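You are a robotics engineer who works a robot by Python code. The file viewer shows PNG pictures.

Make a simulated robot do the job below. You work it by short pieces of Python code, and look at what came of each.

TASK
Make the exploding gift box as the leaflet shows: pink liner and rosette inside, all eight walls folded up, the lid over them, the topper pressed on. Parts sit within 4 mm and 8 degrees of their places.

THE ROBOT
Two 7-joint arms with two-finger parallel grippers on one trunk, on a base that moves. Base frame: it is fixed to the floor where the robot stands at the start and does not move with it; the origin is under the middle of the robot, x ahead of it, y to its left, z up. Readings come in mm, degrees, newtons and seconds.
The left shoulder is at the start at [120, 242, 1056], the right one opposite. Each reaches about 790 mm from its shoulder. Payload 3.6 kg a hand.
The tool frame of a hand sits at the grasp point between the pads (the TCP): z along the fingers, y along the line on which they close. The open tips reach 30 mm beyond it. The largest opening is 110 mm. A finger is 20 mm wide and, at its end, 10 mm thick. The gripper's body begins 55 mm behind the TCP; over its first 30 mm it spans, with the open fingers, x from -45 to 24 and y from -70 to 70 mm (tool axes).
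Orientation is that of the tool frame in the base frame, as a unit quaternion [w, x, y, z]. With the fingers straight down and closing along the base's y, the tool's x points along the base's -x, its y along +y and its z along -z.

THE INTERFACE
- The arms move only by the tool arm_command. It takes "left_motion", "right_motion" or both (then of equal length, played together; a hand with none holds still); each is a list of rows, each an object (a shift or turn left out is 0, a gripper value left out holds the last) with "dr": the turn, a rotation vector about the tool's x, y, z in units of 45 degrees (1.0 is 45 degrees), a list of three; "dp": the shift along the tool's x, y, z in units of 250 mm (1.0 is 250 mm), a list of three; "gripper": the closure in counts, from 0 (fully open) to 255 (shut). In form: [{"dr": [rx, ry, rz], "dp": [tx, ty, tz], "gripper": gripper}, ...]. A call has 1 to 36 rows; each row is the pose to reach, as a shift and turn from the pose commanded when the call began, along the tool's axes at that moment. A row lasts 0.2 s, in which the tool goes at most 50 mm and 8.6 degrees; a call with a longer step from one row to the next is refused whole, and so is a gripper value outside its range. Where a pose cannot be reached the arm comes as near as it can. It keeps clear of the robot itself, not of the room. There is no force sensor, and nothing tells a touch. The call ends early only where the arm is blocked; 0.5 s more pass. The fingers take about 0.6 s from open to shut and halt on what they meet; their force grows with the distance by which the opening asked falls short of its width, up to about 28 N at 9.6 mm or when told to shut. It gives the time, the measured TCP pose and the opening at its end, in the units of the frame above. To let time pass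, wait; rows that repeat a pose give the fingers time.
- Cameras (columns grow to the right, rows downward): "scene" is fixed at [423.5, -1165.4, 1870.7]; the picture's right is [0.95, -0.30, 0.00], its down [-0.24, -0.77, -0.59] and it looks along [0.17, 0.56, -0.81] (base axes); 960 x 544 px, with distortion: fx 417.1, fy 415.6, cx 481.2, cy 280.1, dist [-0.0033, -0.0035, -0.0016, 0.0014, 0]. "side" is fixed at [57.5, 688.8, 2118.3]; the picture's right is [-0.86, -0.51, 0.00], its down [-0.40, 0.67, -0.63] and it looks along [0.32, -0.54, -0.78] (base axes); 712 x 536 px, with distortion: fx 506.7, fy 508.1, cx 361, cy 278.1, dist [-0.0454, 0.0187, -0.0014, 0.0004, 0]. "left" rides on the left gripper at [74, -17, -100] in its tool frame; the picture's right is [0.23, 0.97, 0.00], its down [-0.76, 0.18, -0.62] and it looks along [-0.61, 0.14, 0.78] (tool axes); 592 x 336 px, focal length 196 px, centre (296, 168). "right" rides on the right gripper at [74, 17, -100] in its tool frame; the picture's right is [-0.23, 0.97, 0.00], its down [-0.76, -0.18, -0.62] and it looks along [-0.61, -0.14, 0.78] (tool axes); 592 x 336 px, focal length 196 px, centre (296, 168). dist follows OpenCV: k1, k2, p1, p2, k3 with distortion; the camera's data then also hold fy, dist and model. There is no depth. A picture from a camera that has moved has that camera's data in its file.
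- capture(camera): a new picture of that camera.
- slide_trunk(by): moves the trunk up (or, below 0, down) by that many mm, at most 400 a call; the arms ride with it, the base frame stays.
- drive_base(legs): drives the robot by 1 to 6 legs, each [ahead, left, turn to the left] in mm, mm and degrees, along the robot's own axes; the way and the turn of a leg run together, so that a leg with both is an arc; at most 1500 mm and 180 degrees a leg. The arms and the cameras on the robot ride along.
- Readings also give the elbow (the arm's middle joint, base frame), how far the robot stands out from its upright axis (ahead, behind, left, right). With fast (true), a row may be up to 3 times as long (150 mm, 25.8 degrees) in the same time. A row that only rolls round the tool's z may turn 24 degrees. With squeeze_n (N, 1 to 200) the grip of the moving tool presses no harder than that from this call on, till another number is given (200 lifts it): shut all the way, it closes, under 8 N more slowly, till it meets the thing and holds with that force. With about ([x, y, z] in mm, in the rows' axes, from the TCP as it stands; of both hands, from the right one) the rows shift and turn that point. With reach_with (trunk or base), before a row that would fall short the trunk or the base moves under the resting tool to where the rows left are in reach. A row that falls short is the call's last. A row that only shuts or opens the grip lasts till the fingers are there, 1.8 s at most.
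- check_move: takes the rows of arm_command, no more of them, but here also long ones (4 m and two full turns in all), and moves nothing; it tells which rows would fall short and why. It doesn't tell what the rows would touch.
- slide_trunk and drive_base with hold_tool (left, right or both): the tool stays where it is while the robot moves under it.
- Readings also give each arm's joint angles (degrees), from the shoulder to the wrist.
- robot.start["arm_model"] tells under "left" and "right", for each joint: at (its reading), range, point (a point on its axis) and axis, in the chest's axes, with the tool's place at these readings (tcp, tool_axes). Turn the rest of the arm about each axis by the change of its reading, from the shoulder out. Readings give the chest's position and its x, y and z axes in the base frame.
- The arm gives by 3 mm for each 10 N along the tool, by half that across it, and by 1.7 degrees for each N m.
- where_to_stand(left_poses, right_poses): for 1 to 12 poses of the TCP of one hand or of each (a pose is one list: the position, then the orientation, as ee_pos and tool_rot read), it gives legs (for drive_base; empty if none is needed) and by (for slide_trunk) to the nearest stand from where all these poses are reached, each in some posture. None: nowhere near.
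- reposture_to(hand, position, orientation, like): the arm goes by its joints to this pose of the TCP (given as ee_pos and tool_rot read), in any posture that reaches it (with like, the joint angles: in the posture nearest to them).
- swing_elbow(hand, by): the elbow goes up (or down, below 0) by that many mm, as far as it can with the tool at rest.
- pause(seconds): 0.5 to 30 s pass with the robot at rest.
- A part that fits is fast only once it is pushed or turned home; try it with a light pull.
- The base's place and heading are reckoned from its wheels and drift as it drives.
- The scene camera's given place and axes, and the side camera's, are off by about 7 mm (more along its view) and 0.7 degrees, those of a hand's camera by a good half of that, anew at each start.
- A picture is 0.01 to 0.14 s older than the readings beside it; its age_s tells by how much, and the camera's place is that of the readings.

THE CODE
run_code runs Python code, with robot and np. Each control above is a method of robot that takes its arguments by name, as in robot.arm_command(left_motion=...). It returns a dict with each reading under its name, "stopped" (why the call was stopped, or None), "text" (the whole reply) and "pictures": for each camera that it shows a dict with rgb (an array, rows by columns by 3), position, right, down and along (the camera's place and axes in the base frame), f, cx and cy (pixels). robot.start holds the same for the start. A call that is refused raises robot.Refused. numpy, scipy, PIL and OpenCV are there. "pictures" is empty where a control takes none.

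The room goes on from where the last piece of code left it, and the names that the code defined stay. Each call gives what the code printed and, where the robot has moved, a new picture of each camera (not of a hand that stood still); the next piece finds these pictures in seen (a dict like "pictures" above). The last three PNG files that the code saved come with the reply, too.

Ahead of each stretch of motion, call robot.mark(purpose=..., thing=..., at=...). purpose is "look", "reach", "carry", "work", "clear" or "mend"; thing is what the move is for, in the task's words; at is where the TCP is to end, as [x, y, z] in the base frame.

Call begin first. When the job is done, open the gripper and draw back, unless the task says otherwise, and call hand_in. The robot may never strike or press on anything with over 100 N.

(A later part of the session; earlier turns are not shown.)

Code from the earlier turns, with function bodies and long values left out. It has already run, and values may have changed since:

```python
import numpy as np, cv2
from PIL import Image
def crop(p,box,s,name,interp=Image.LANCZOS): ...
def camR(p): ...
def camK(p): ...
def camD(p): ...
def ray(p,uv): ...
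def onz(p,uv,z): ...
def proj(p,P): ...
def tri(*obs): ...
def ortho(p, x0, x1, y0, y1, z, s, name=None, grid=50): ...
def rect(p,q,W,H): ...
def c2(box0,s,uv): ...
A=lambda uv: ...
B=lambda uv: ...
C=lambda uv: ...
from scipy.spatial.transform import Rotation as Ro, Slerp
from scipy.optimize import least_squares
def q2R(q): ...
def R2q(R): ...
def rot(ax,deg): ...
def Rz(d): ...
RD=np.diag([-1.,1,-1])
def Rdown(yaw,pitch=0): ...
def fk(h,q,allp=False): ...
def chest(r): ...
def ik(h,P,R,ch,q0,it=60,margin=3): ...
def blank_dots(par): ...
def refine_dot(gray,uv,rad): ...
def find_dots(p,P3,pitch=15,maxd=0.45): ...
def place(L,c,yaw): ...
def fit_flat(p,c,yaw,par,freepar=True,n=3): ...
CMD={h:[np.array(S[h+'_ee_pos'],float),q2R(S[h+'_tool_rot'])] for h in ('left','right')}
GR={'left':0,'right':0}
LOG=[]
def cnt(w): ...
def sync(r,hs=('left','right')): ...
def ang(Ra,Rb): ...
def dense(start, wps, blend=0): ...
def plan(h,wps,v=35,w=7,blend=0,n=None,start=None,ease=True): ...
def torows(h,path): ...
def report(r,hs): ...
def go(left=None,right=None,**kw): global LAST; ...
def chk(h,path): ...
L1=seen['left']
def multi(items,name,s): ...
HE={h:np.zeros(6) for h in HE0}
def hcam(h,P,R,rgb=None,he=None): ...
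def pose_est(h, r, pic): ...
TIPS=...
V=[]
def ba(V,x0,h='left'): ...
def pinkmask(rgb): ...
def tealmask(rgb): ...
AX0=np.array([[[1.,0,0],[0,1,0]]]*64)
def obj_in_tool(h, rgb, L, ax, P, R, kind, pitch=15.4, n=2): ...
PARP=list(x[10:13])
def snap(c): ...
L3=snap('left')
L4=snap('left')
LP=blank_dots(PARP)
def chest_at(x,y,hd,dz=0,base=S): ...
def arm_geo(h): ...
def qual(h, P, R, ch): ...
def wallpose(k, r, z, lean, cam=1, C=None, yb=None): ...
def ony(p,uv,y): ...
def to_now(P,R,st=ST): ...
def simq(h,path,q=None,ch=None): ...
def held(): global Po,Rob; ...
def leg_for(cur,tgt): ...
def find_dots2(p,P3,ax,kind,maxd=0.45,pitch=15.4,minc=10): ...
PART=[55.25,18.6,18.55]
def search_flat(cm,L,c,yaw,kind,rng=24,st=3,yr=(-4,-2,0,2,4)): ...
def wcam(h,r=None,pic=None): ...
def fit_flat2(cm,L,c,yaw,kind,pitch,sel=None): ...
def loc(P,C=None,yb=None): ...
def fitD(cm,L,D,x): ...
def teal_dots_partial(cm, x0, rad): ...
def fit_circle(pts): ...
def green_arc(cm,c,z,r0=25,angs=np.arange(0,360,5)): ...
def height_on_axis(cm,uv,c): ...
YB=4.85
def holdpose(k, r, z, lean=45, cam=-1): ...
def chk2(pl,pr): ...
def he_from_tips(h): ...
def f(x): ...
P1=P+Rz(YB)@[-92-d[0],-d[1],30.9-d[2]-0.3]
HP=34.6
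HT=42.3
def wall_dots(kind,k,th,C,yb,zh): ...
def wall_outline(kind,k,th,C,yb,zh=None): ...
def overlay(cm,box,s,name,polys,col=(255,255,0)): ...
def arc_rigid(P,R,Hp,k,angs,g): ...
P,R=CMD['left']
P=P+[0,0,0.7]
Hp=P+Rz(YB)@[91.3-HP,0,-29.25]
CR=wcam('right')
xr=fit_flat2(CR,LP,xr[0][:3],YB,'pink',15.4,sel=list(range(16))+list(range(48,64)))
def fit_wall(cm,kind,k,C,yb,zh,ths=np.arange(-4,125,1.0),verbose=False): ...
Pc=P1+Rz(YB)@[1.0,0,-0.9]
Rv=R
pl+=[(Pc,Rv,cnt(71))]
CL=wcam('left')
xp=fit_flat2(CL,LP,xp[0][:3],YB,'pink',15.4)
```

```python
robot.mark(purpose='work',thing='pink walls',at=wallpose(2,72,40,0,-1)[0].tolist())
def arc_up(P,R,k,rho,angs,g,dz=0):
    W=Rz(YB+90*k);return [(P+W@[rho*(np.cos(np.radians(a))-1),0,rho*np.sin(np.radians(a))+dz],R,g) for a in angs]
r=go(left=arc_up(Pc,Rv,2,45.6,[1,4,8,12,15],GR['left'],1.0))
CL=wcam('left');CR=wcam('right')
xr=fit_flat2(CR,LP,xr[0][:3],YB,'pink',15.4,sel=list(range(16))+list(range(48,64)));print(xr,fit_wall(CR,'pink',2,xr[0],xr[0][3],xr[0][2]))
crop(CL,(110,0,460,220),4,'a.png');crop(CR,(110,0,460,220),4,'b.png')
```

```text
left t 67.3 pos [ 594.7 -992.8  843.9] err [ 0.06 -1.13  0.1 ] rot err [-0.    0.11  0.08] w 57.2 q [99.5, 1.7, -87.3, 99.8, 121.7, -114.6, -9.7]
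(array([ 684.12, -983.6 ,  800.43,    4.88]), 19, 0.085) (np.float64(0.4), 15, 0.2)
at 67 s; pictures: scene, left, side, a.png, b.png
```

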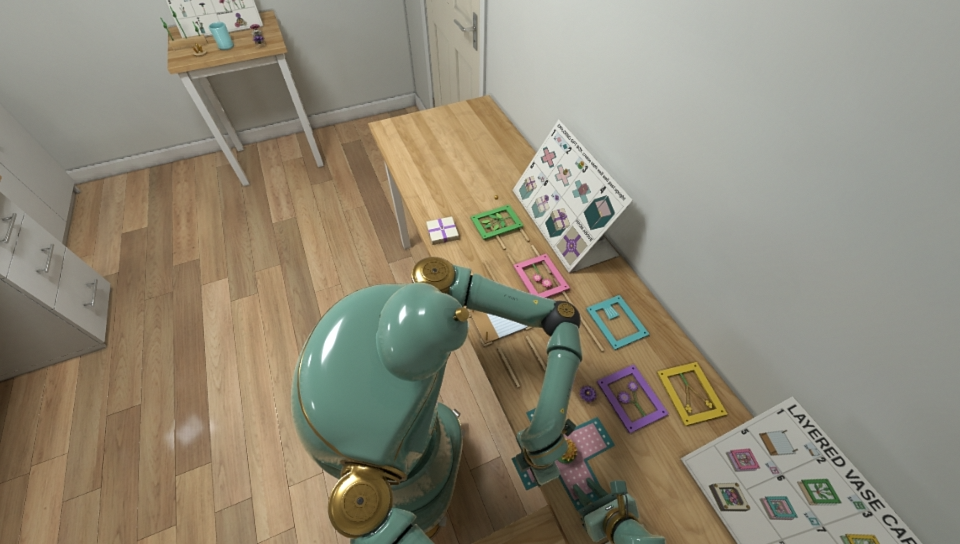

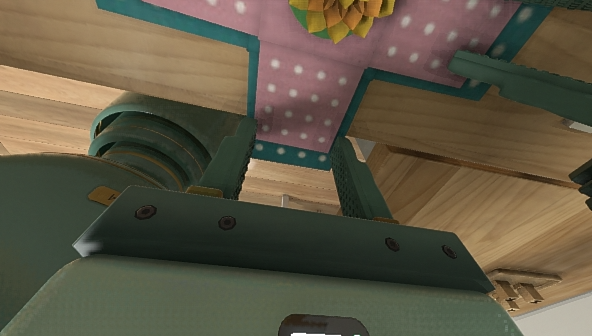

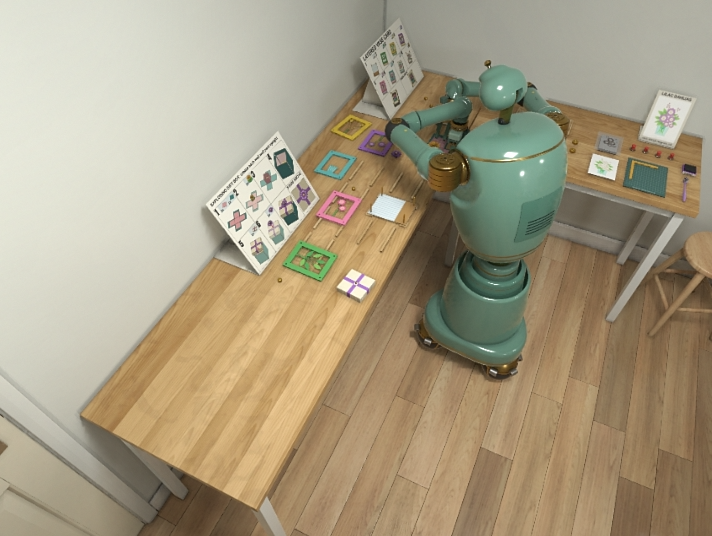

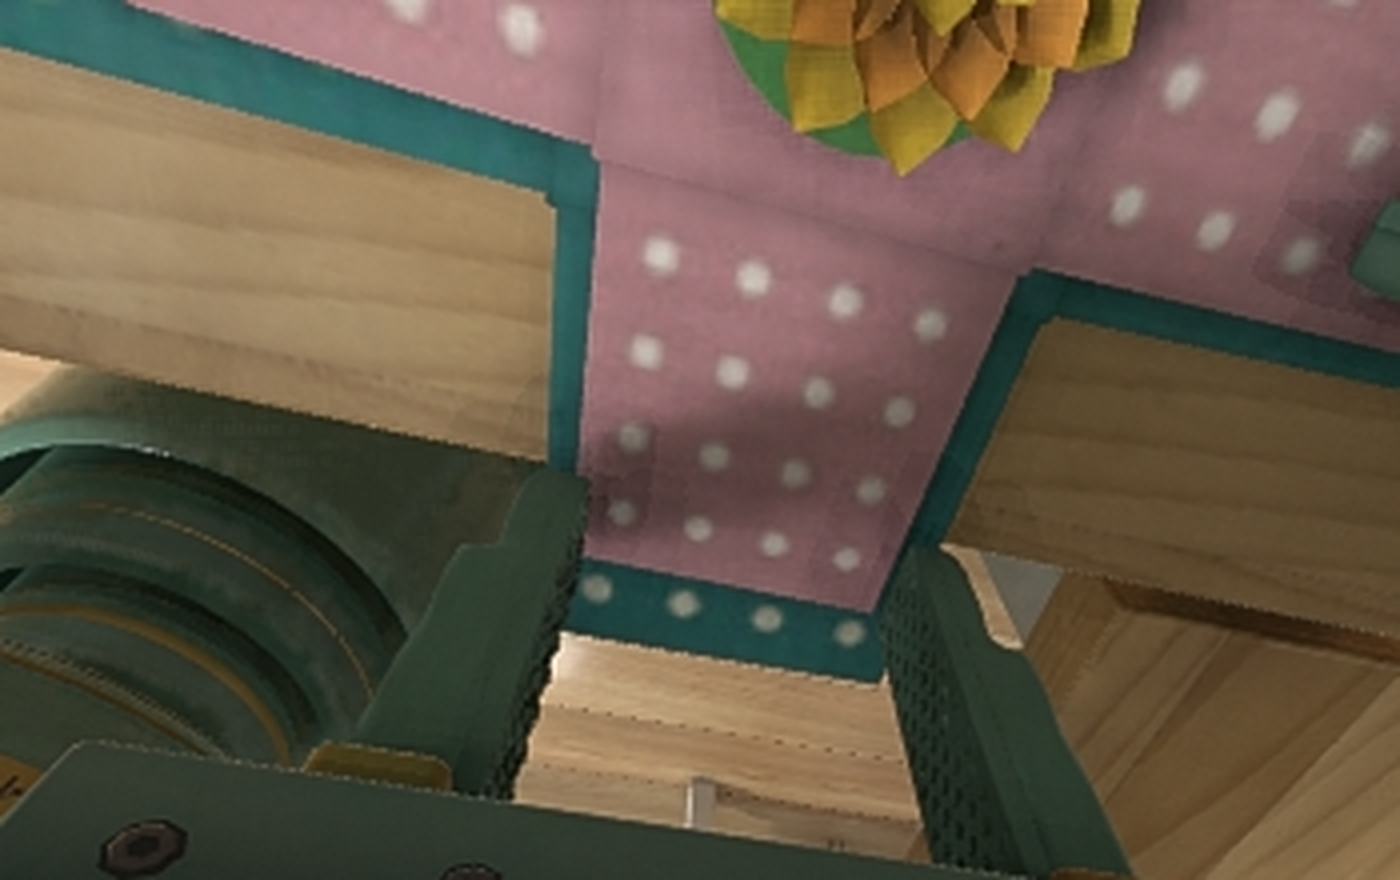

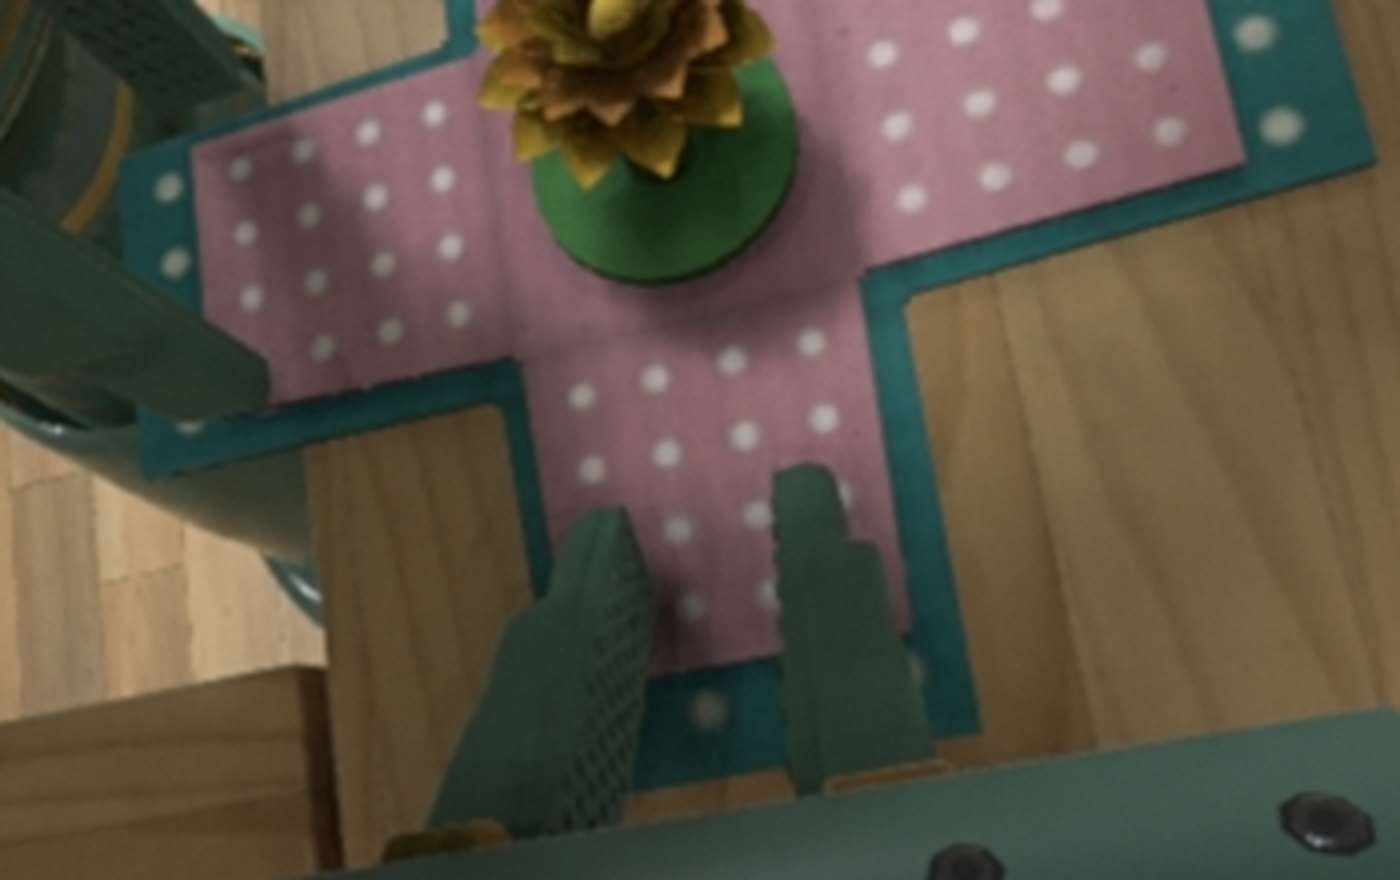

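```python
xp5=fit_flat2(CL,LP,xp[0][:3],YB,'pink',15.4);print(xp5,loc(CL['tcp'],xp5[0][:3],xp5[0][3]))
def edge_scan(cm,C,yb,k,r,z,t0,sgn,chan,span=4):
    ts=sgn*np.arange(t0-span,t0+span,0.05);P=np.c_[np.full_like(ts,r),ts,0*ts]@Rz(yb+90*k).T+np.r_[C[:2],z];uv=proj(cm,P).astype(np.float32)
    v=cv2.remap(chan,uv[:,:1],uv[:,1:],cv2.INTER_LINEAR)[:,0];th=(v[:25].mean()+v[-25:].mean())/2
    i=np.argmax((v-th)*np.sign(v[-25:].mean()-v[:25].mean())>0);return abs(ts[i])
a=CL['rgb'].astype(np.float32);ch=a[...,0]-a[...,1]
for r_ in (38,45,55,65,75): print(r_,[round(edge_scan(CL,xp5[0],xp5[0][3],2,r_,xp5[0][2],33,s,ch),2) for s in (-1,1)],[round(edge_scan(CL,xp5[0],xp5[0][3],2,r_+6,xp5[0][2]-1.2,40,s,ch),2) for s in (-1,1)])
cm=hcam('left',V[1][0],V[1][1],L1['rgb']);a=L1['rgb'].astype(np.float32);ch=a[...,2]-a[...,1]
for r_ in (38,45,55,65,75,85,95,100): print(r_,round(sum(edge_scan(cm,[592.3,408.3],6.24,2,r_,799,33,s,ch) for s in (-1,1)),2))
ortho(CL,540,720,-1120,-860,800,5,'a.png')
for q in LOG[-6:]: print(q['time'],q['left_ee_pos'],q['left_joint angles'],q['chest position'])
```

```text
(array([ 683.23, -984.08,  800.53,    4.82]), 20, 0.097) [-89.24  -0.63  43.76]
38 [np.float64(33.6), np.float64(34.3)] [np.float64(39.85), np.float64(41.45)]
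45 [np.float64(33.55), np.float64(34.1)] [np.float64(39.55), np.float64(41.4)]
55 [np.float64(33.25), np.float64(33.95)] [np.float64(39.15), np.float64(41.3)]
65 [np.float64(32.95), np.float64(33.7)] [np.float64(38.85), np.float64(41.4)]
75 [np.float64(32.85), np.float64(33.4)] [np.float64(38.35), np.float64(41.15)]
38 67.65
45 67.05
55 66.8
65 66.1
75 65.55
85 64.95
95 64.35
100 64.15
57.6 [594.1, -992.0, 842.2] [98.8, 1.5, -87.2, 100.0, 121.1, -115.3, -9.2] [352.6, -774.7, 1061.9]
60.0 [592.9, -990.9, 831.4] [97.3, 1.5, -87.8, 99.7, 119.5, -114.6, -9.8] [352.5, -774.4, 1061.9]
62.1 [625.1, -989.7, 862.4] [86.0, 10.7, -70.8, 84.4, 143.6, -111.6, -36.4] [352.5, -774.5, 1061.9]
63.9 [593.0, -990.4, 831.8] [97.7, 1.6, -88.0, 99.9, 119.3, -114.2, -9.8] [352.8, -774.6, 1061.0]
65.9 [592.9, -990.6, 831.8] [97.7, 1.6, -88.0, 99.8, 119.4, -114.2, -9.9] [352.9, -774.7, 1060.9]
67.3 [594.7, -992.8, 843.9] [99.5, 1.7, -87.3, 99.8, 121.7, -114.6, -9.7] [352.9, -774.7, 1060.9]
at 67 s; pictures: a.png
```

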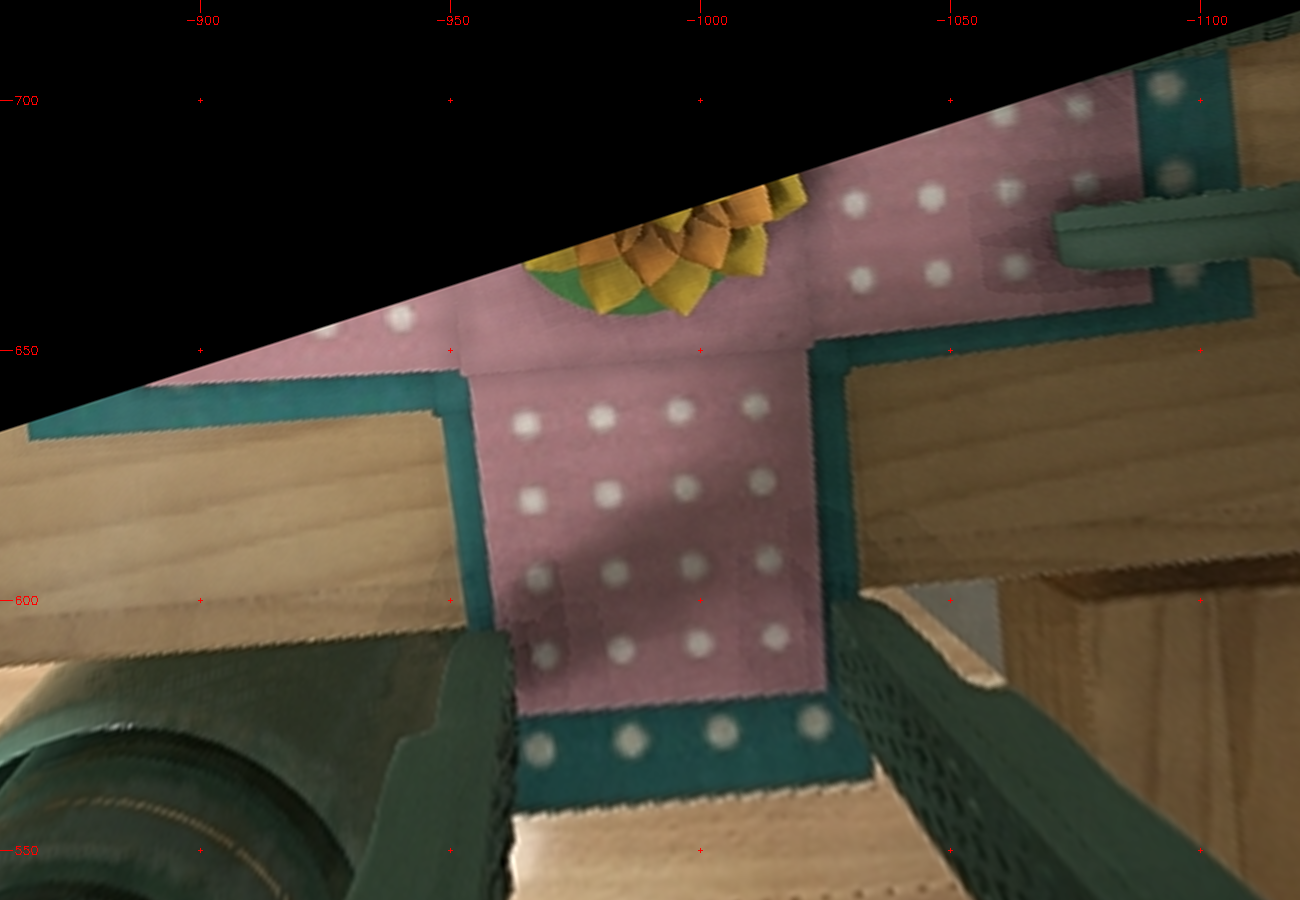

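```python
robot.mark(purpose='mend',thing='pink walls',at=wallpose(2,91,1.3,0,-1)[0].tolist())
def fit_free(cm,C,yb,zh,k=2,th0=0):
    # rigid pose of wall k's dots alone: angle and height of its hinge
    th,n,e=fit_wall(cm,'pink',k,C,yb,zh);Ps,ax=wall_dots('pink',k,th,C,yb,zh);D=find_dots2(cm,Ps,ax,'pink');idx=list(D);U=np.array([D[i] for i in idx])
    s=least_squares(lambda x:(proj(cm,wall_dots('pink',k,x[0],np.array(C[:2])+x[1:3],yb+x[4],zh+x[3])[0][idx])-U).ravel(),[th,0,0,0,0],loss='cauchy',f_scale=.3)
    return s.x.round(2),len(idx)
P,R=CMD['left'];d=loc(CL['tcp'],xp5[0][:3],xp5[0][3]);Pc=P+Rz(YB)@[-90.5-d[0],-d[1],30.85-d[2]-0.7]
r=go(left=[(P,R,cnt(71)),((P+Pc)/2,R,cnt(71)),(Pc,R,cnt(71)),(Pc,R,cnt(71)),(Pc,R,cnt(58)),(Pc,R,cnt(58))],squeeze_n=6)
CL=wcam('left');xp=fit_flat2(CL,LP,xp[0][:3],YB,'pink',15.4);print(xp,loc(CL['tcp'],xp[0][:3],xp[0][3]))
CR=wcam('right');xr=fit_flat2(CR,LP,xr[0][:3],YB,'pink',15.4);print(xr,fit_free(CR,xr[0],xr[0][3],xr[0][2]));CR0=CR
ims=[]
for a in (3,7):
    r=go(left=arc_up(Pc,R,2,46,[a],GR['left'],0.6))
    c=wcam('right');CR=dict(CR0,rgb=c['rgb']);CL=wcam('left')
    print(a,fit_free(CR,xr[0],xr[0][3],xr[0][2]),'far wall',fit_free(CR,xr[0],xr[0][3],xr[0][2],0));ims.append((CR,(130,10,300,130)))
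    if r['left_width']<62:break
multi(ims,'a.png',4.5)
```

```text
left t 69.3 pos [ 594.1 -991.1  830.6] err [0.77 0.05 0.41] rot err [0.   0.   0.08] w 64.1 q [97.9, 1.8, -88.1, 100.0, 119.4, -113.8, -10.1]
(array([ 683.62, -984.36,  800.34,    4.53]), 19, 0.102) [-89.99  -0.09  30.7 ]
(array([ 684.42, -983.39,  800.58,    4.43]), 31, 0.11) (array([ 0.54, -0.01, -0.04, -0.29, -0.1 ]), 13)
left t 69.8 pos [ 594.9 -990.9  833.3] err [1.5  0.24 0.1 ] rot err [-0.    0.11  0.08] w 64.1 q [98.2, 2.0, -88.0, 100.3, 119.8, -113.9, -10.0]
3 (array([ 3.42,  0.22,  0.22, -0.62, -0.33]), 13) far wall (array([ 0.37,  0.29,  0.1 , -0.33, -0.16]), 9)
left t 70.3 pos [ 593.8 -989.3  835.8] err [ 0.12  1.82 -0.6 ] rot err [-0.    0.11  0.08] w 64.1 q [98.5, 1.9, -87.9, 100.2, 120.4, -114.0, -10.0]
7 (array([ 6.35,  0.39,  0.07, -0.37, -0.33]), 13) far wall (array([ 0.4 ,  0.31,  0.12, -0.31, -0.22]), 9)
at 70 s; pictures: scene, left, side, a.png
```

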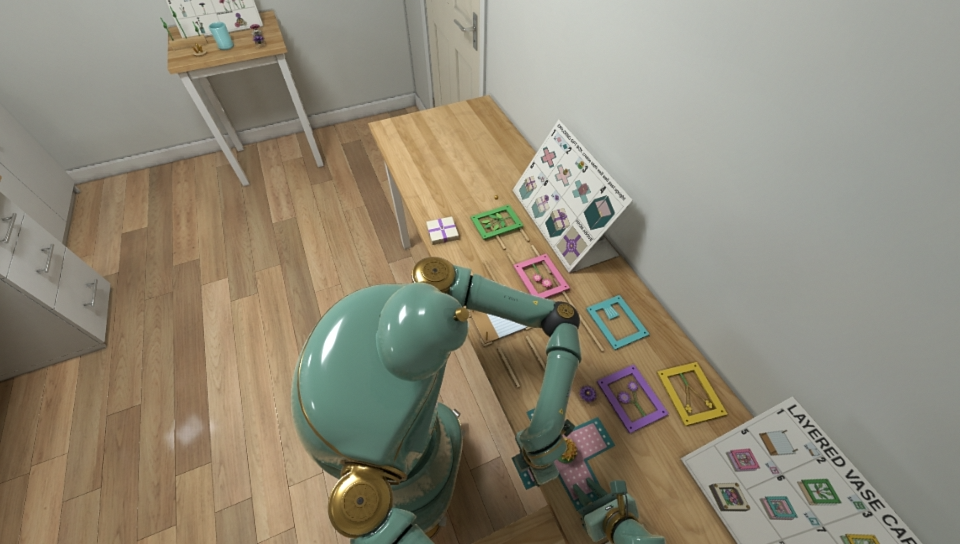

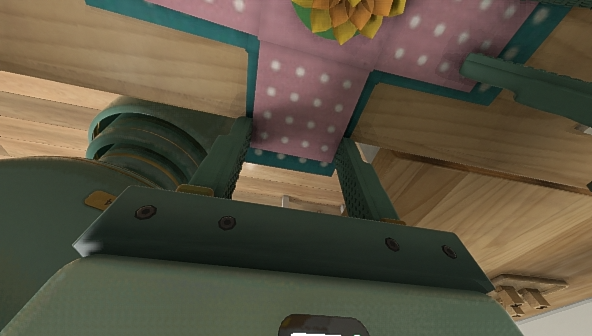

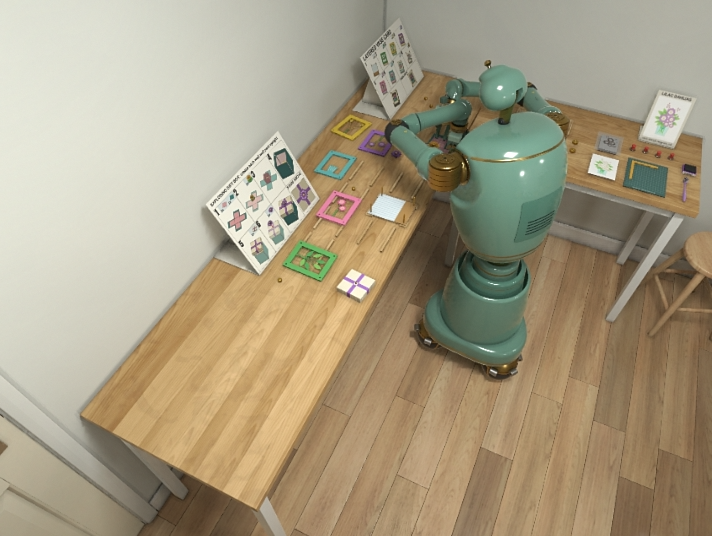

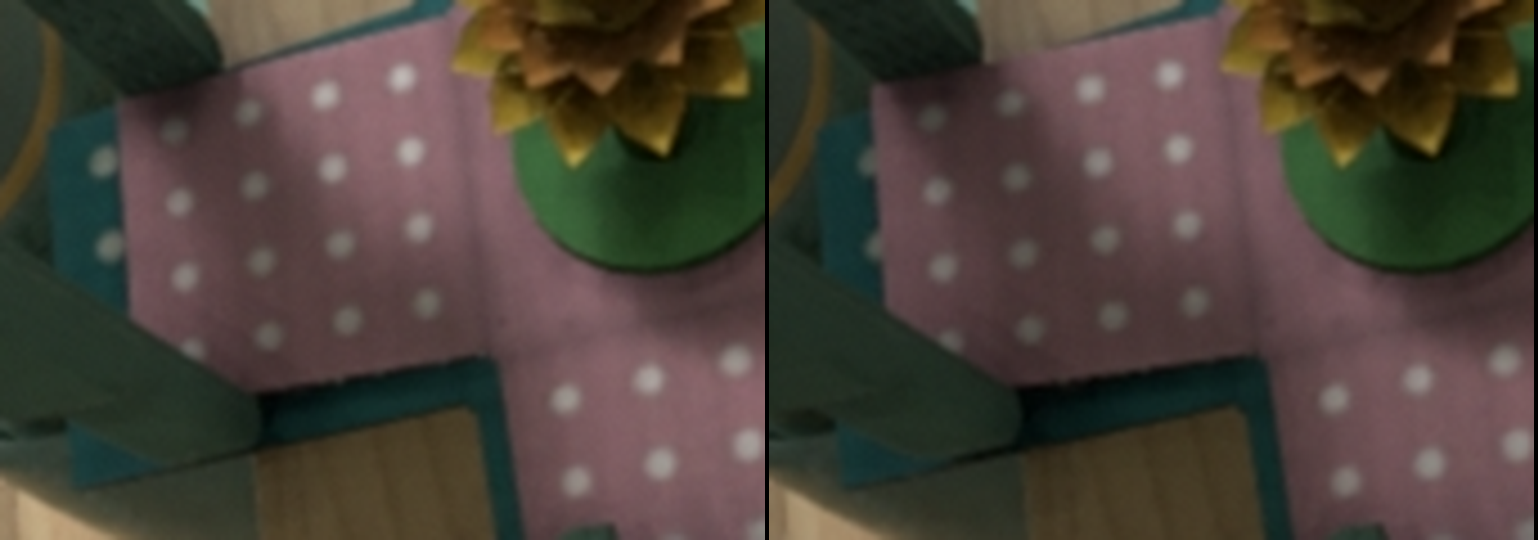

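```python
robot.mark(purpose='work',thing='pink walls',at=wallpose(2,72,40,0,-1)[0].tolist())
ims=[]
for aa in ([10,13],[16,20],[25,30]):
    r=go(left=arc_up(Pc,R,2,46,aa,GR['left'],0.6))
    c=wcam('right');CR=dict(CR0,rgb=c['rgb']);CL=wcam('left')
    try: print(aa,fit_free(CR,xr[0],xr[0][3],xr[0][2]),'far wall',fit_free(CR,xr[0],xr[0][3],xr[0][2],0))
    except Exception as e: print(e)
    ims.append((CR,(120,0,290,130)))
    if r['left_width']<62:break
multi(ims,'a.png',3.2);crop(CL,(110,0,460,220),4,'b.png')
```

```text
left t 71.0 pos [ 594.9 -989.   842.5] err [0.39 2.05 1.36] rot err [-0.    0.11  0.08] w 63.8 q [99.3, 2.1, -87.6, 100.3, 121.2, -114.2, -9.8]
[10, 13] (array([ 8.97,  1.72, -0.27,  2.93,  0.51]), 13) far wall (array([ 0.53,  0.54,  0.2 ,  0.94, -0.78]), 8)
left t 71.7 pos [ 596.3 -990.9  846.1] err [ 0.2   0.01 -0.43] rot err [-0.    0.11  0.19] w 63.7 q [100.0, 2.0, -87.4, 100.2, 122.1, -114.3, -9.7]
[16, 20] (array([11.66,  3.12, -2.79,  5.14, -0.15]), 14) far wall (array([ 0.48,  0.59,  0.3 ,  1.  , -0.84]), 8)
left t 72.6 pos [ 599.8 -988.6  854.2] err [0.32 2.03 0.41] rot err [-0.    0.11  0.19] w 58.7 q [101.1, 2.4, -87.0, 100.0, 123.4, -114.7, -10.0]
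[25, 30] (array([ 0.06,  0.33,  0.24, -0.32, -0.3 ]), 15) far wall (array([ 0.35,  0.34,  0.25, -0.28, -0.25]), 9)
at 73 s; pictures: scene, left, side, a.png, b.png
```

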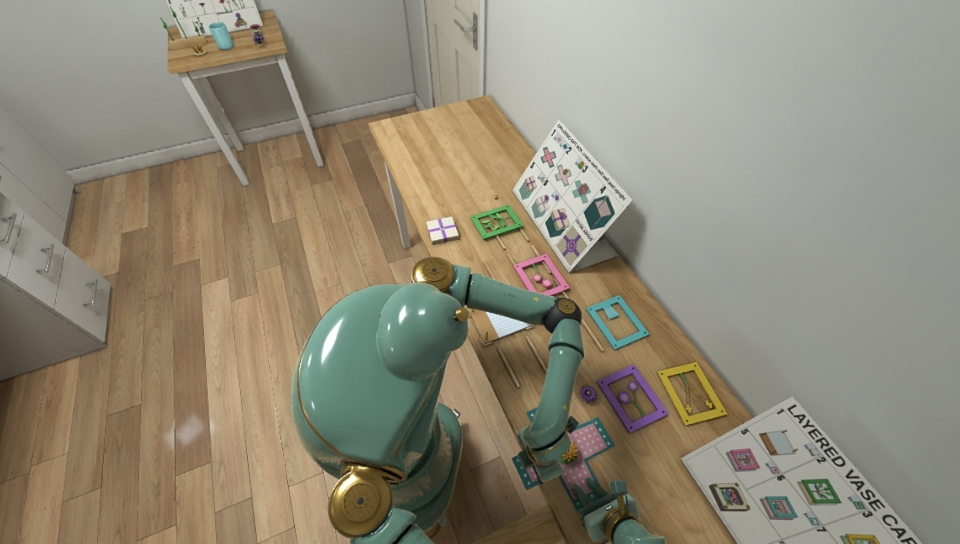

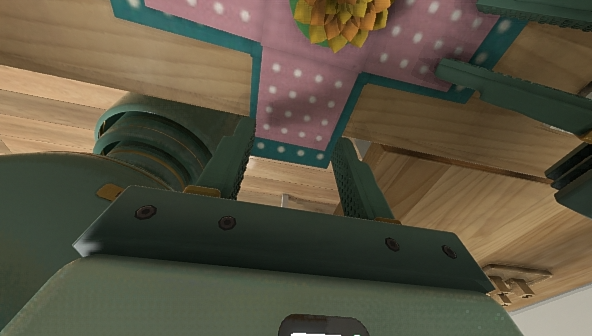

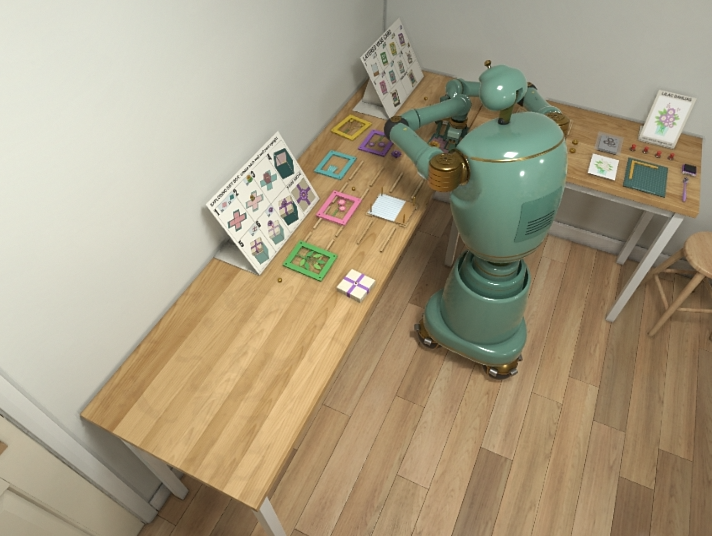

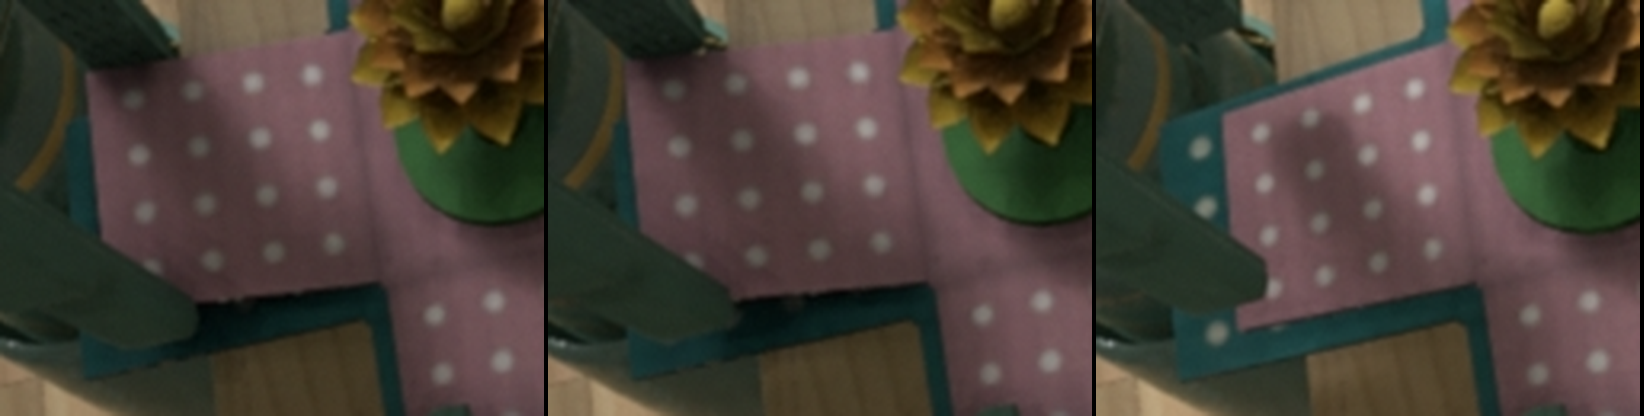

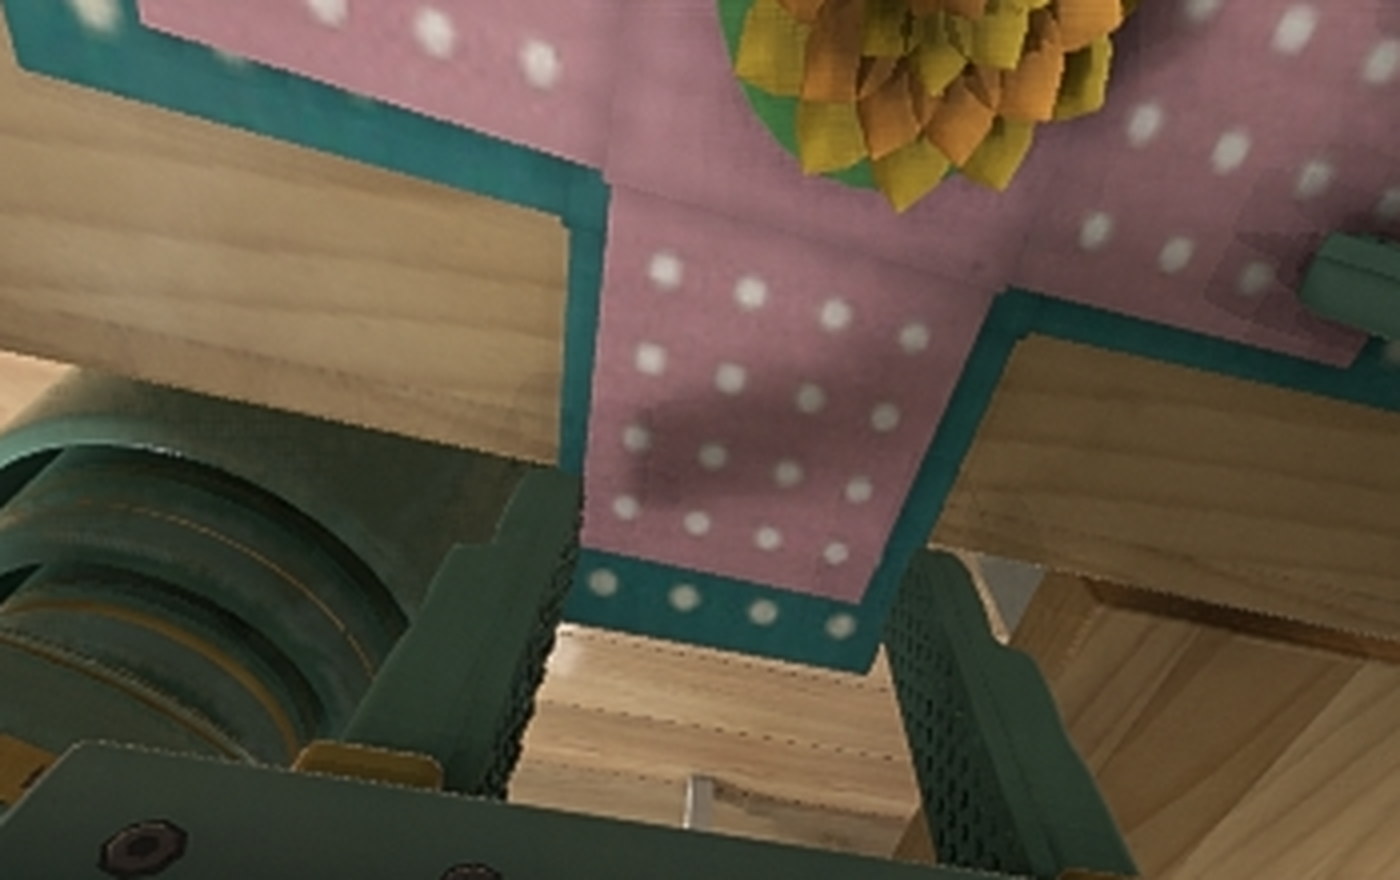

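```python
def teal_edges(cm,x0,ks=(0,1,2,3),span=4.0,show=False):
    # fit of the flat blank's outline (teal against wood), with its walls' taper
    a=cm['rgb'].astype(np.float32);ch=(a[...,1]+a[...,2]-2*a[...,0])/(a.sum(2)+20);H,W=ch.shape;x=np.array(x0,float)
    M=[]
    for k in ks:
        Wk=Rz(90*k)
        for r_ in np.arange(48,121,6):
            hw=41.0-(r_-42.3)*0.029
            for s in (-1,1): M.append((Wk@[r_,s*hw,0],Wk@[0,s,0]))
        for t in np.arange(-33,34,6): M.append((Wk@[124.,t,0],Wk@[1.,0,0]))
    for it in range(2):
        obs=[]
        for p,nn in M:
            ts=np.arange(-span,span,0.1);Pw=place(p+ts[:,None]*nn,x[:3],x[3])
            if (Pw[0]-cm['position'])@cm['along']<20: continue
            uv=proj(cm,Pw).astype(np.float32)
            if uv.min()<1 or uv[:,0].max()>W-2 or uv[:,1].max()>H-2: continue
            v=cv2.remap(ch,uv[:,:1],uv[:,1:],cv2.INTER_LINEAR)[:,0];i0,i1=v[5:18].mean(),v[-12:].mean()
            if i0<0.35 or i1>-0.1: continue
            j=18+np.argmax(v[18:]<(i0+i1)/2);obs.append((Pw[j],p,nn))
        if len(obs)<6: return None
        f=lambda y:np.array([(Rz(-y[2])@(q-np.r_[y[:2],x[2]])-p)@nn-y[3] for q,p,nn in obs])
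        s=least_squares(lambda y:np.r_[f(y),y[3]*1.0,0.01*(y[:2]-x[:2])],[x[0],x[1],x[3],0],loss='soft_l1',f_scale=.3);x[:2]=s.x[:2];x[3]=s.x[2]
    return x.round(2),len(obs),round(s.x[3],2),round(float(np.median(abs(s.fun))),2)
for cm in (CL,wcam('right')):
    q=fit_flat2(cm,LP,xp[0][:3],4.3,'pink',15.4);t=teal_edges(cm,np.r_[q[0][:2],q[0][2]-1.3,5.2]);print(q,t)
    pts=green_arc(cm,q[0],q[0][2]+1.9);print(len(pts),fit_circle(pts) if len(pts)>6 else None)
```

```text
(array([ 683.76, -983.2 ,  800.83,    4.19]), 22, 0.069) (array([ 682.83, -983.5 ,  799.53,    5.41]), 46, np.float64(-0.3), 0.13)
0 None
(array([ 684.7 , -983.5 ,  800.11,    4.26]), 34, 0.085) (array([ 684.23, -984.35,  798.81,    5.33]), 50, np.float64(-0.37), 0.14)
7 (array([ 688.68, -984.91,   30.6 ]), np.float64(0.09051843079532773))
at 73 s; pictures: none, as the robot has not moved
```

```python
xp=fit_flat2(CL,LP,xp[0][:3],4.3,'pink',15.4)
P,R=CMD['left'];d=loc(CL['tcp'],xp[0][:3],xp[0][3]);Pc=P+Rz(YB)@[-91-d[0],-0.6-d[1],30.8-d[2]-0.7];Rv=R
def arc_lean(P,R,k,rho,sched,g,dz=0.6):
    W=Rz(YB+90*k);ax=W@[0,-1,0];tip=P+R[:,2]*30;out=[]
    for th,ph in sched:
        t=tip+W@[rho*(np.cos(np.radians(th))-1),0,rho*np.sin(np.radians(th))+dz];Rn=rot(ax,ph)@R;out.append((t-Rn[:,2]*30,Rn,g))
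    return out
r=go(left=[(P+(Pc-P)*.3,R,cnt(71)),(P+(Pc-P)*.7,R,cnt(71)),(Pc,R,cnt(71)),(Pc,R,cnt(71)),(Pc,R,cnt(58)),(Pc,R,cnt(58))],squeeze_n=6)
CL=wcam('left');xp=fit_flat2(CL,LP,xp[0][:3],YB,'pink',15.4);print(xp,loc(CL['tcp'],xp[0][:3],xp[0][3]))
CR=wcam('right');xr=fit_flat2(CR,LP,xr[0][:3],YB,'pink',15.4);print(xr);CR0=CR
r=go(left=arc_lean(Pc,Rv,2,56.4,[(1.5,2),(4,7),(7,13),(11,19),(15,23),(20,28)],GR['left']))
c=wcam('right');CR=dict(CR0,rgb=c['rgb']);CL=wcam('left')
try: print(fit_free(CR,xr[0],xr[0][3],xr[0][2]),'far wall',fit_free(CR,xr[0],xr[0][3],xr[0][2],0))
except Exception as e: print(e)
crop(CR,(110,0,460,220),4,'a.png');crop(CL,(110,0,460,220),4,'b.png')
```

```text
left t 74.7 pos [ 593.4 -991.1  831.9] err [-0.01  0.21  1.54] rot err [-0.01  0.23  0.19] w 63.9 q [96.9, 1.8, -87.5, 99.7, 119.3, -114.7, -9.9]
(array([ 683.31, -984.11,  800.98,    4.6 ]), 19, 0.108) [-90.63  -0.15  30.78]
(array([ 684.19, -983.72,  800.32,    4.56]), 31, 0.088)
left t 76.6 pos [ 611.  -989.7  847. ] err [0.17 0.13 0.26] rot err [-0.18  0.15 -0.32] w 58.6 q [87.8, 9.4, -74.7, 91.2, 133.1, -110.2, -29.7]
(array([ 0.77, -0.34,  0.18, -0.45,  0.2 ]), 14) far wall (array([ 0.36, -0.26,  0.06, -0.26,  0.2 ]), 9)
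at 77 s; pictures: scene, left, side, a.png, b.png
```

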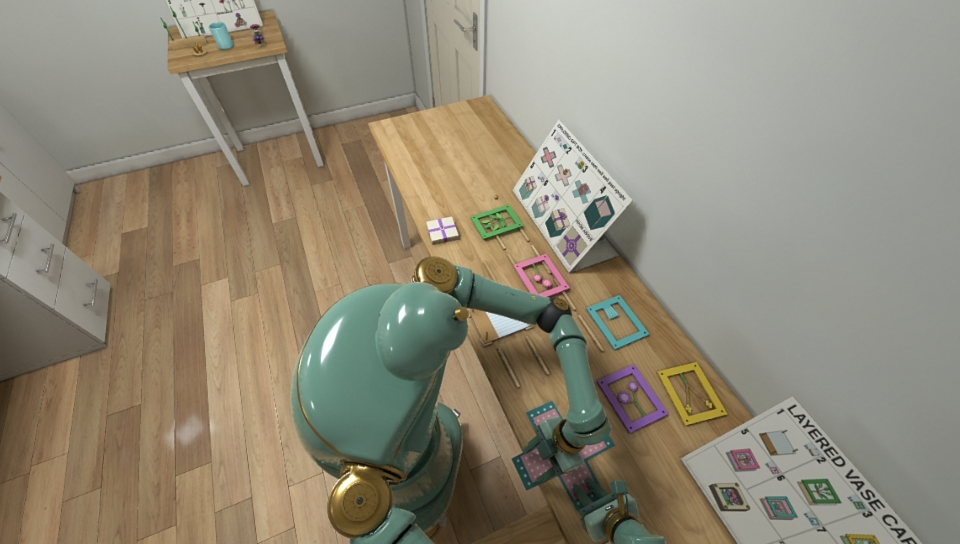

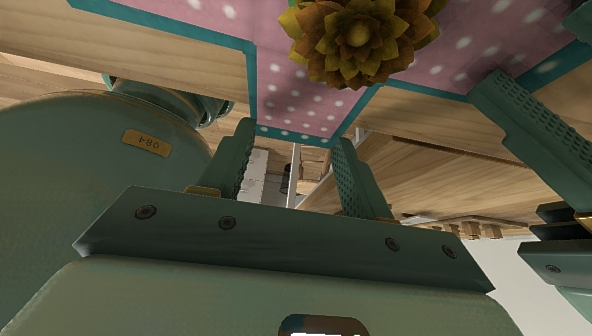

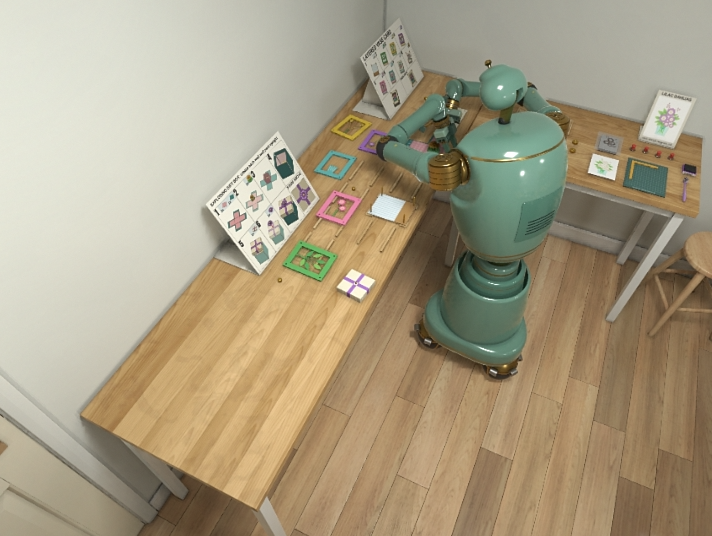

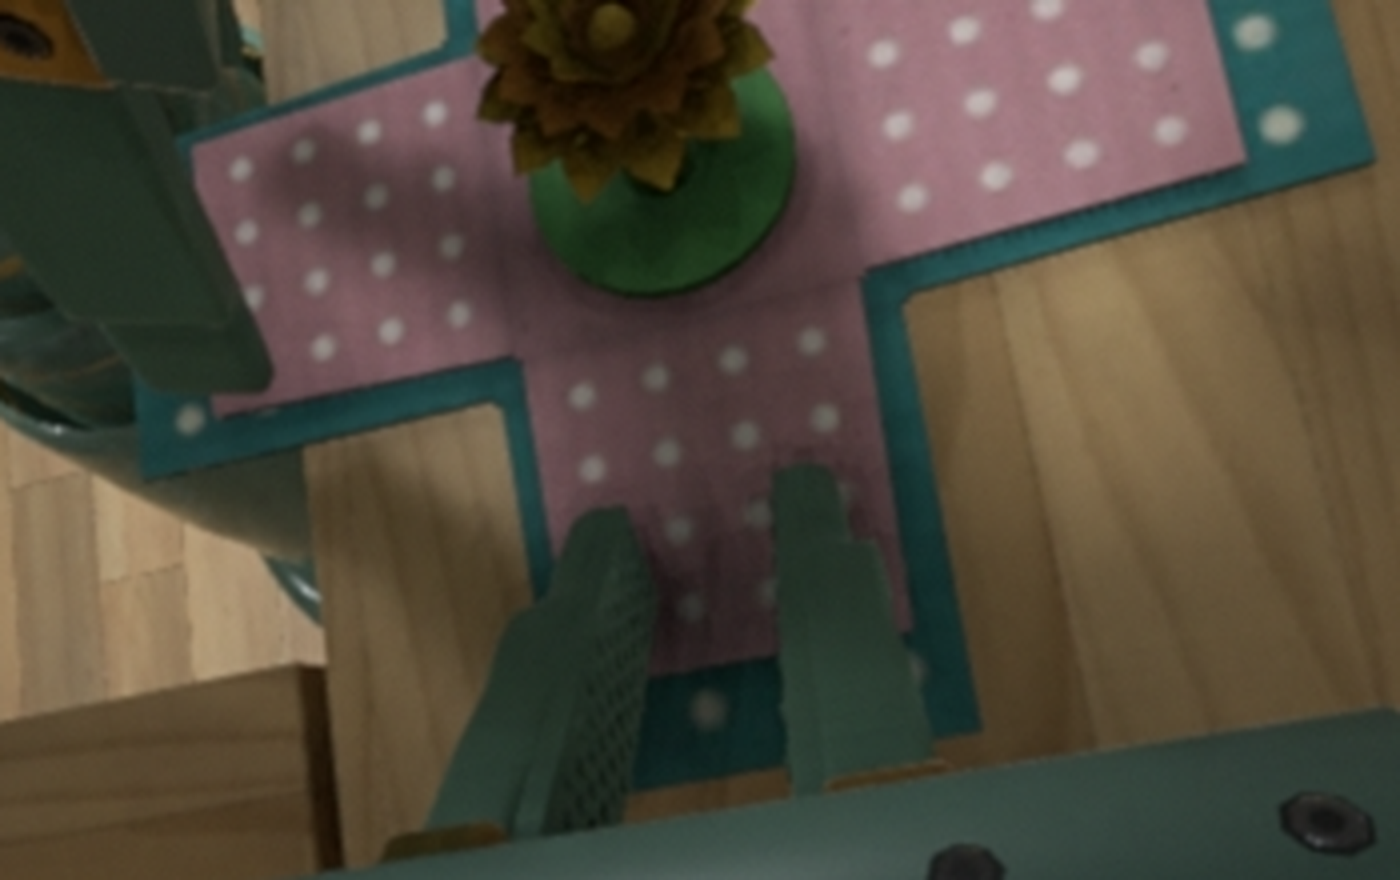

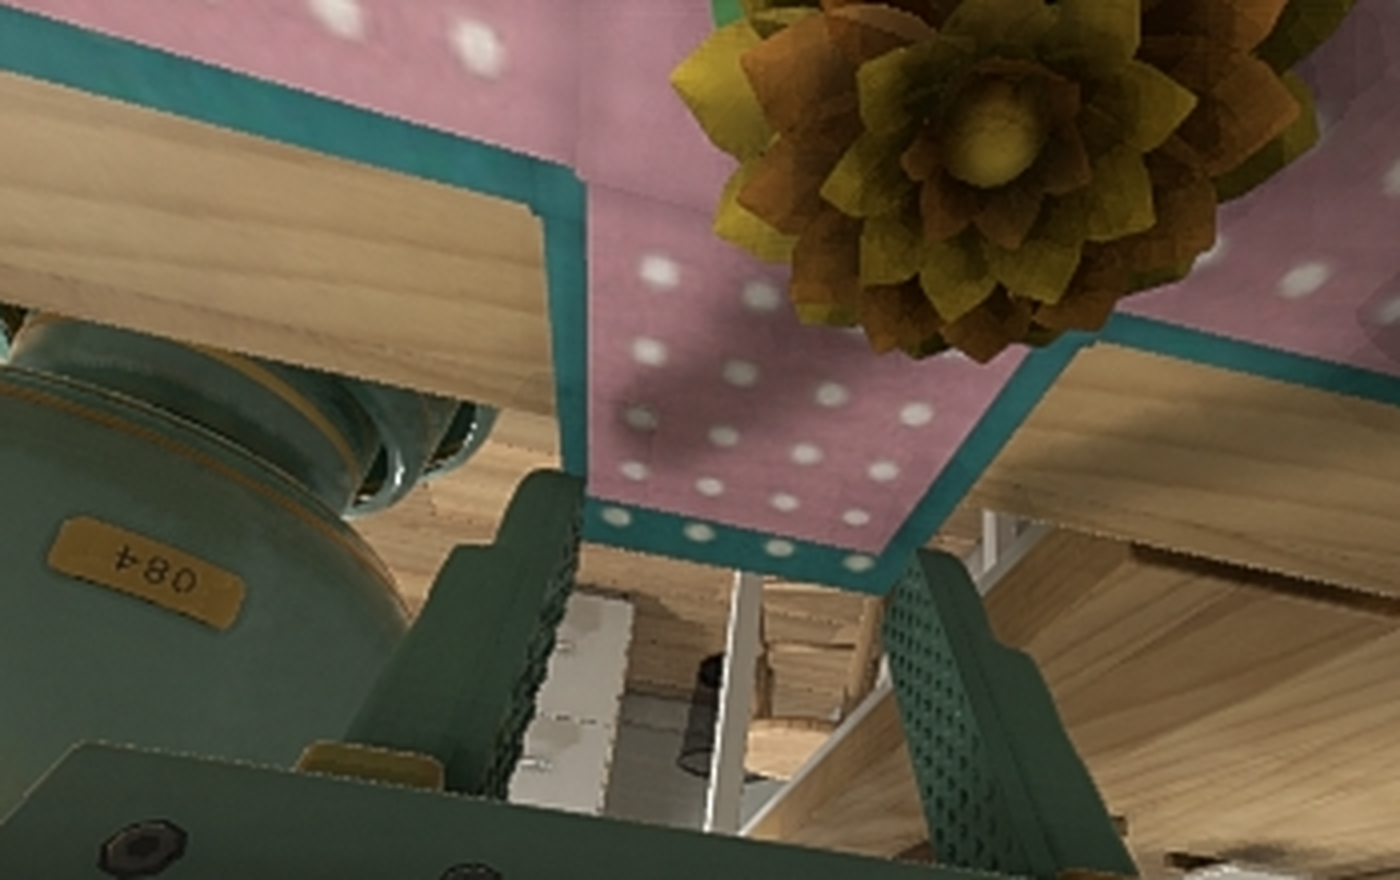

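```python
HEold={h:HE[h].copy() for h in HE}
def setback(T,sb=0.7,hx=9.7): return [((np.sign(p[0])*hx,p[1]+np.sign(p[1])*sb,p[2]),u) for p,u in T]
TL=setback(TIPS['left']+[((10,-32.85,30),(250.4,117.75)),((10,32.85,30),(342.7,137.25))]);TR=setback(TIPS['right'])
cm=hcam('left',np.zeros(3),np.eye(3),L3['rgb']);a,b,n,e=obj_in_tool('left',L3['rgb'],LP,AX0,np.array([-49.5,0.4,30.9]),RD,'pink');D3=find_dots2(cm,LP@b.T+a,AX0@b.T,'pink')
Pt3,Rt3=pose_est('left',LOG[2],L3);VV=V+[(Pt3,Rt3,D3)]
rob=lambda e:np.sign(e)*np.sqrt(4*np.log1p(e*e/4))
def f(x):
    he=x[:6];res=[he[:3]/3,he[3:]/0.3,((proj(hcam('left',np.zeros(3),np.eye(3),he=he),[t[0] for t in TL])-np.array([t[1] for t in TL]))/0.6).ravel()]
    D3_=place(blank_dots(x[10:13]),x[6:9],x[9]);res.append([(x[8]-801.2)/0.5,(VV[3][0][2]+x[13+18+2]-x[8]-28.8)/0.1])
    for k,(P,R,D) in enumerate(VV):
        d=x[13+6*k:19+6*k];res+=[d[:3]/0.6,d[3:]/0.08]
        res.append(rob((proj(hcam('left',P+d[:3],Ro.from_rotvec(np.radians(d[3:])).as_matrix()@R,he=he),D3_[list(D)])-np.array(list(D.values()))).ravel()/0.12))
    return np.concatenate(res)
s=least_squares(f,np.r_[HE['left'],592,408,800,6.24,PARP,np.zeros(24)]);print(s.x[:13],s.cost,s.fun[6:26]*.6)
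HE['left']=s.x[:6].copy();sc_=np.mean(s.x[11:13])/np.mean(PARP[1:]);PARP=list(s.x[10:13]);PART=list(np.array(PART)*sc_);LP=blank_dots(PARP);LT=blank_dots(PART);print(sc_)
CL=wcam('left');xl=fit_flat2(CL,LP,[684,-984,802.5],4.6,'pink',15.4);print(xl)
HE['right']=HEold['right'];CRo=wcam('right');xo=fit_flat2(CRo,LP,[684,-984,800.4],4.6,'pink',15.4);Dr=find_dots2(CRo,place(LP,xo[0][:3],xo[0][3]),AX0,'pink');idx=list(Dr);U=np.array([Dr[i] for i in idx])
def f(x):
    P=CRo['tcp']+x[6:9];e=(proj(hcam('right',P,CRo['R'],he=x[:6]),place(LP[idx],x[9:12],x[12]))-U).ravel()/0.15
    return np.r_[x[:3]/6,x[3:6]/0.4,x[6:9]/0.6,(x[9:12]-[xl[0][0],xl[0][1],802.5])/1.0,(x[12]-xl[0][3])/.15,(P[2]-x[11]-28.1)/0.3,((proj(hcam('right',np.zeros(3),np.eye(3),he=x[:6]),[t[0] for t in TR])-np.array([t[1] for t in TR]))/0.7).ravel(),rob(e)]
s=least_squares(f,np.r_[HE['right'],0,0,0,xo[0]]);print(s.x,s.cost,s.fun[14:28]*.7);HE['right']=s.x[:6].copy()
CR=wcam('right');xr=fit_flat2(CR,LP,[684,-984,802.5],4.6,'pink',15.4);print(xr,teal_edges(CR,np.r_[xr[0][:2],xr[0][2]-1.25,5.3]))
def ros_fit(cm,c,z):
    a=cm['rgb'].astype(np.float32);g=(a[...,1]-a[...,0])/(a.sum(2)+10);pts=[]
    for t in np.radians(np.arange(0,360,4)):
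        rs=np.arange(20,33,0.1);P=np.c_[c[0]+rs*np.cos(t),c[1]+rs*np.sin(t),np.full_like(rs,z)];uv=proj(cm,P).astype(np.float32)
        v=cv2.remap(g,uv[:,:1],uv[:,1:],cv2.INTER_LINEAR)[:,0]
        if v[:15].min()>.12 and v[-10:].max()<-.04: pts.append(P[np.argmax(v<(v[:15].mean()+v[-10:].mean())/2)])
    if len(pts)<6: return None
    pts=np.array(pts)[:,:2];s=least_squares(lambda x:np.linalg.norm(pts-x,axis=1)-26.5,np.array(c[:2],float),loss='cauchy',f_scale=.3);return s.x,len(pts)
print(ros_fit(CR,xr[0][:2]+[0,-2],xr[0][2]+0.8))
```

```text
[ -2.48  -0.28   2.85  -0.41   0.26   0.08 590.61 407.51 801.34   6.22  46.04  15.29  15.26] 52.05254975300813 [ 0.37 -0.1  -0.06  0.46 -0.72  0.01 -0.05 -0.12  0.08 -0.24 -0.07  0.36 -0.23 -0.4  -0.01  0.31  0.67 -0.07 -0.13 -0.56]
0.9969595734221796
(array([ 683.63, -983.63,  803.09,    4.82]), 17, 0.187)
[  -8.36    3.06    6.09   -0.23   -0.26   -0.19   -0.19    0.3    -0.03  684.18 -984.47  802.58    4.8 ] 33.93980691031441 [ 0.88 -0.27  0.2  -0.02 -0.04  0.04 -0.37  0.36  0.31 -0.93  0.45  1.05 -0.95  0.18]
(array([ 684.37, -984.78,  802.6 ,    4.8 ]), 32, 0.116) (array([ 684.11, -985.75,  801.35,    5.74]), 45, np.float64(-0.65), 0.08)
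(array([ 684.54, -988.92]), 53)
at 77 s; pictures: none, as the robot has not moved
```

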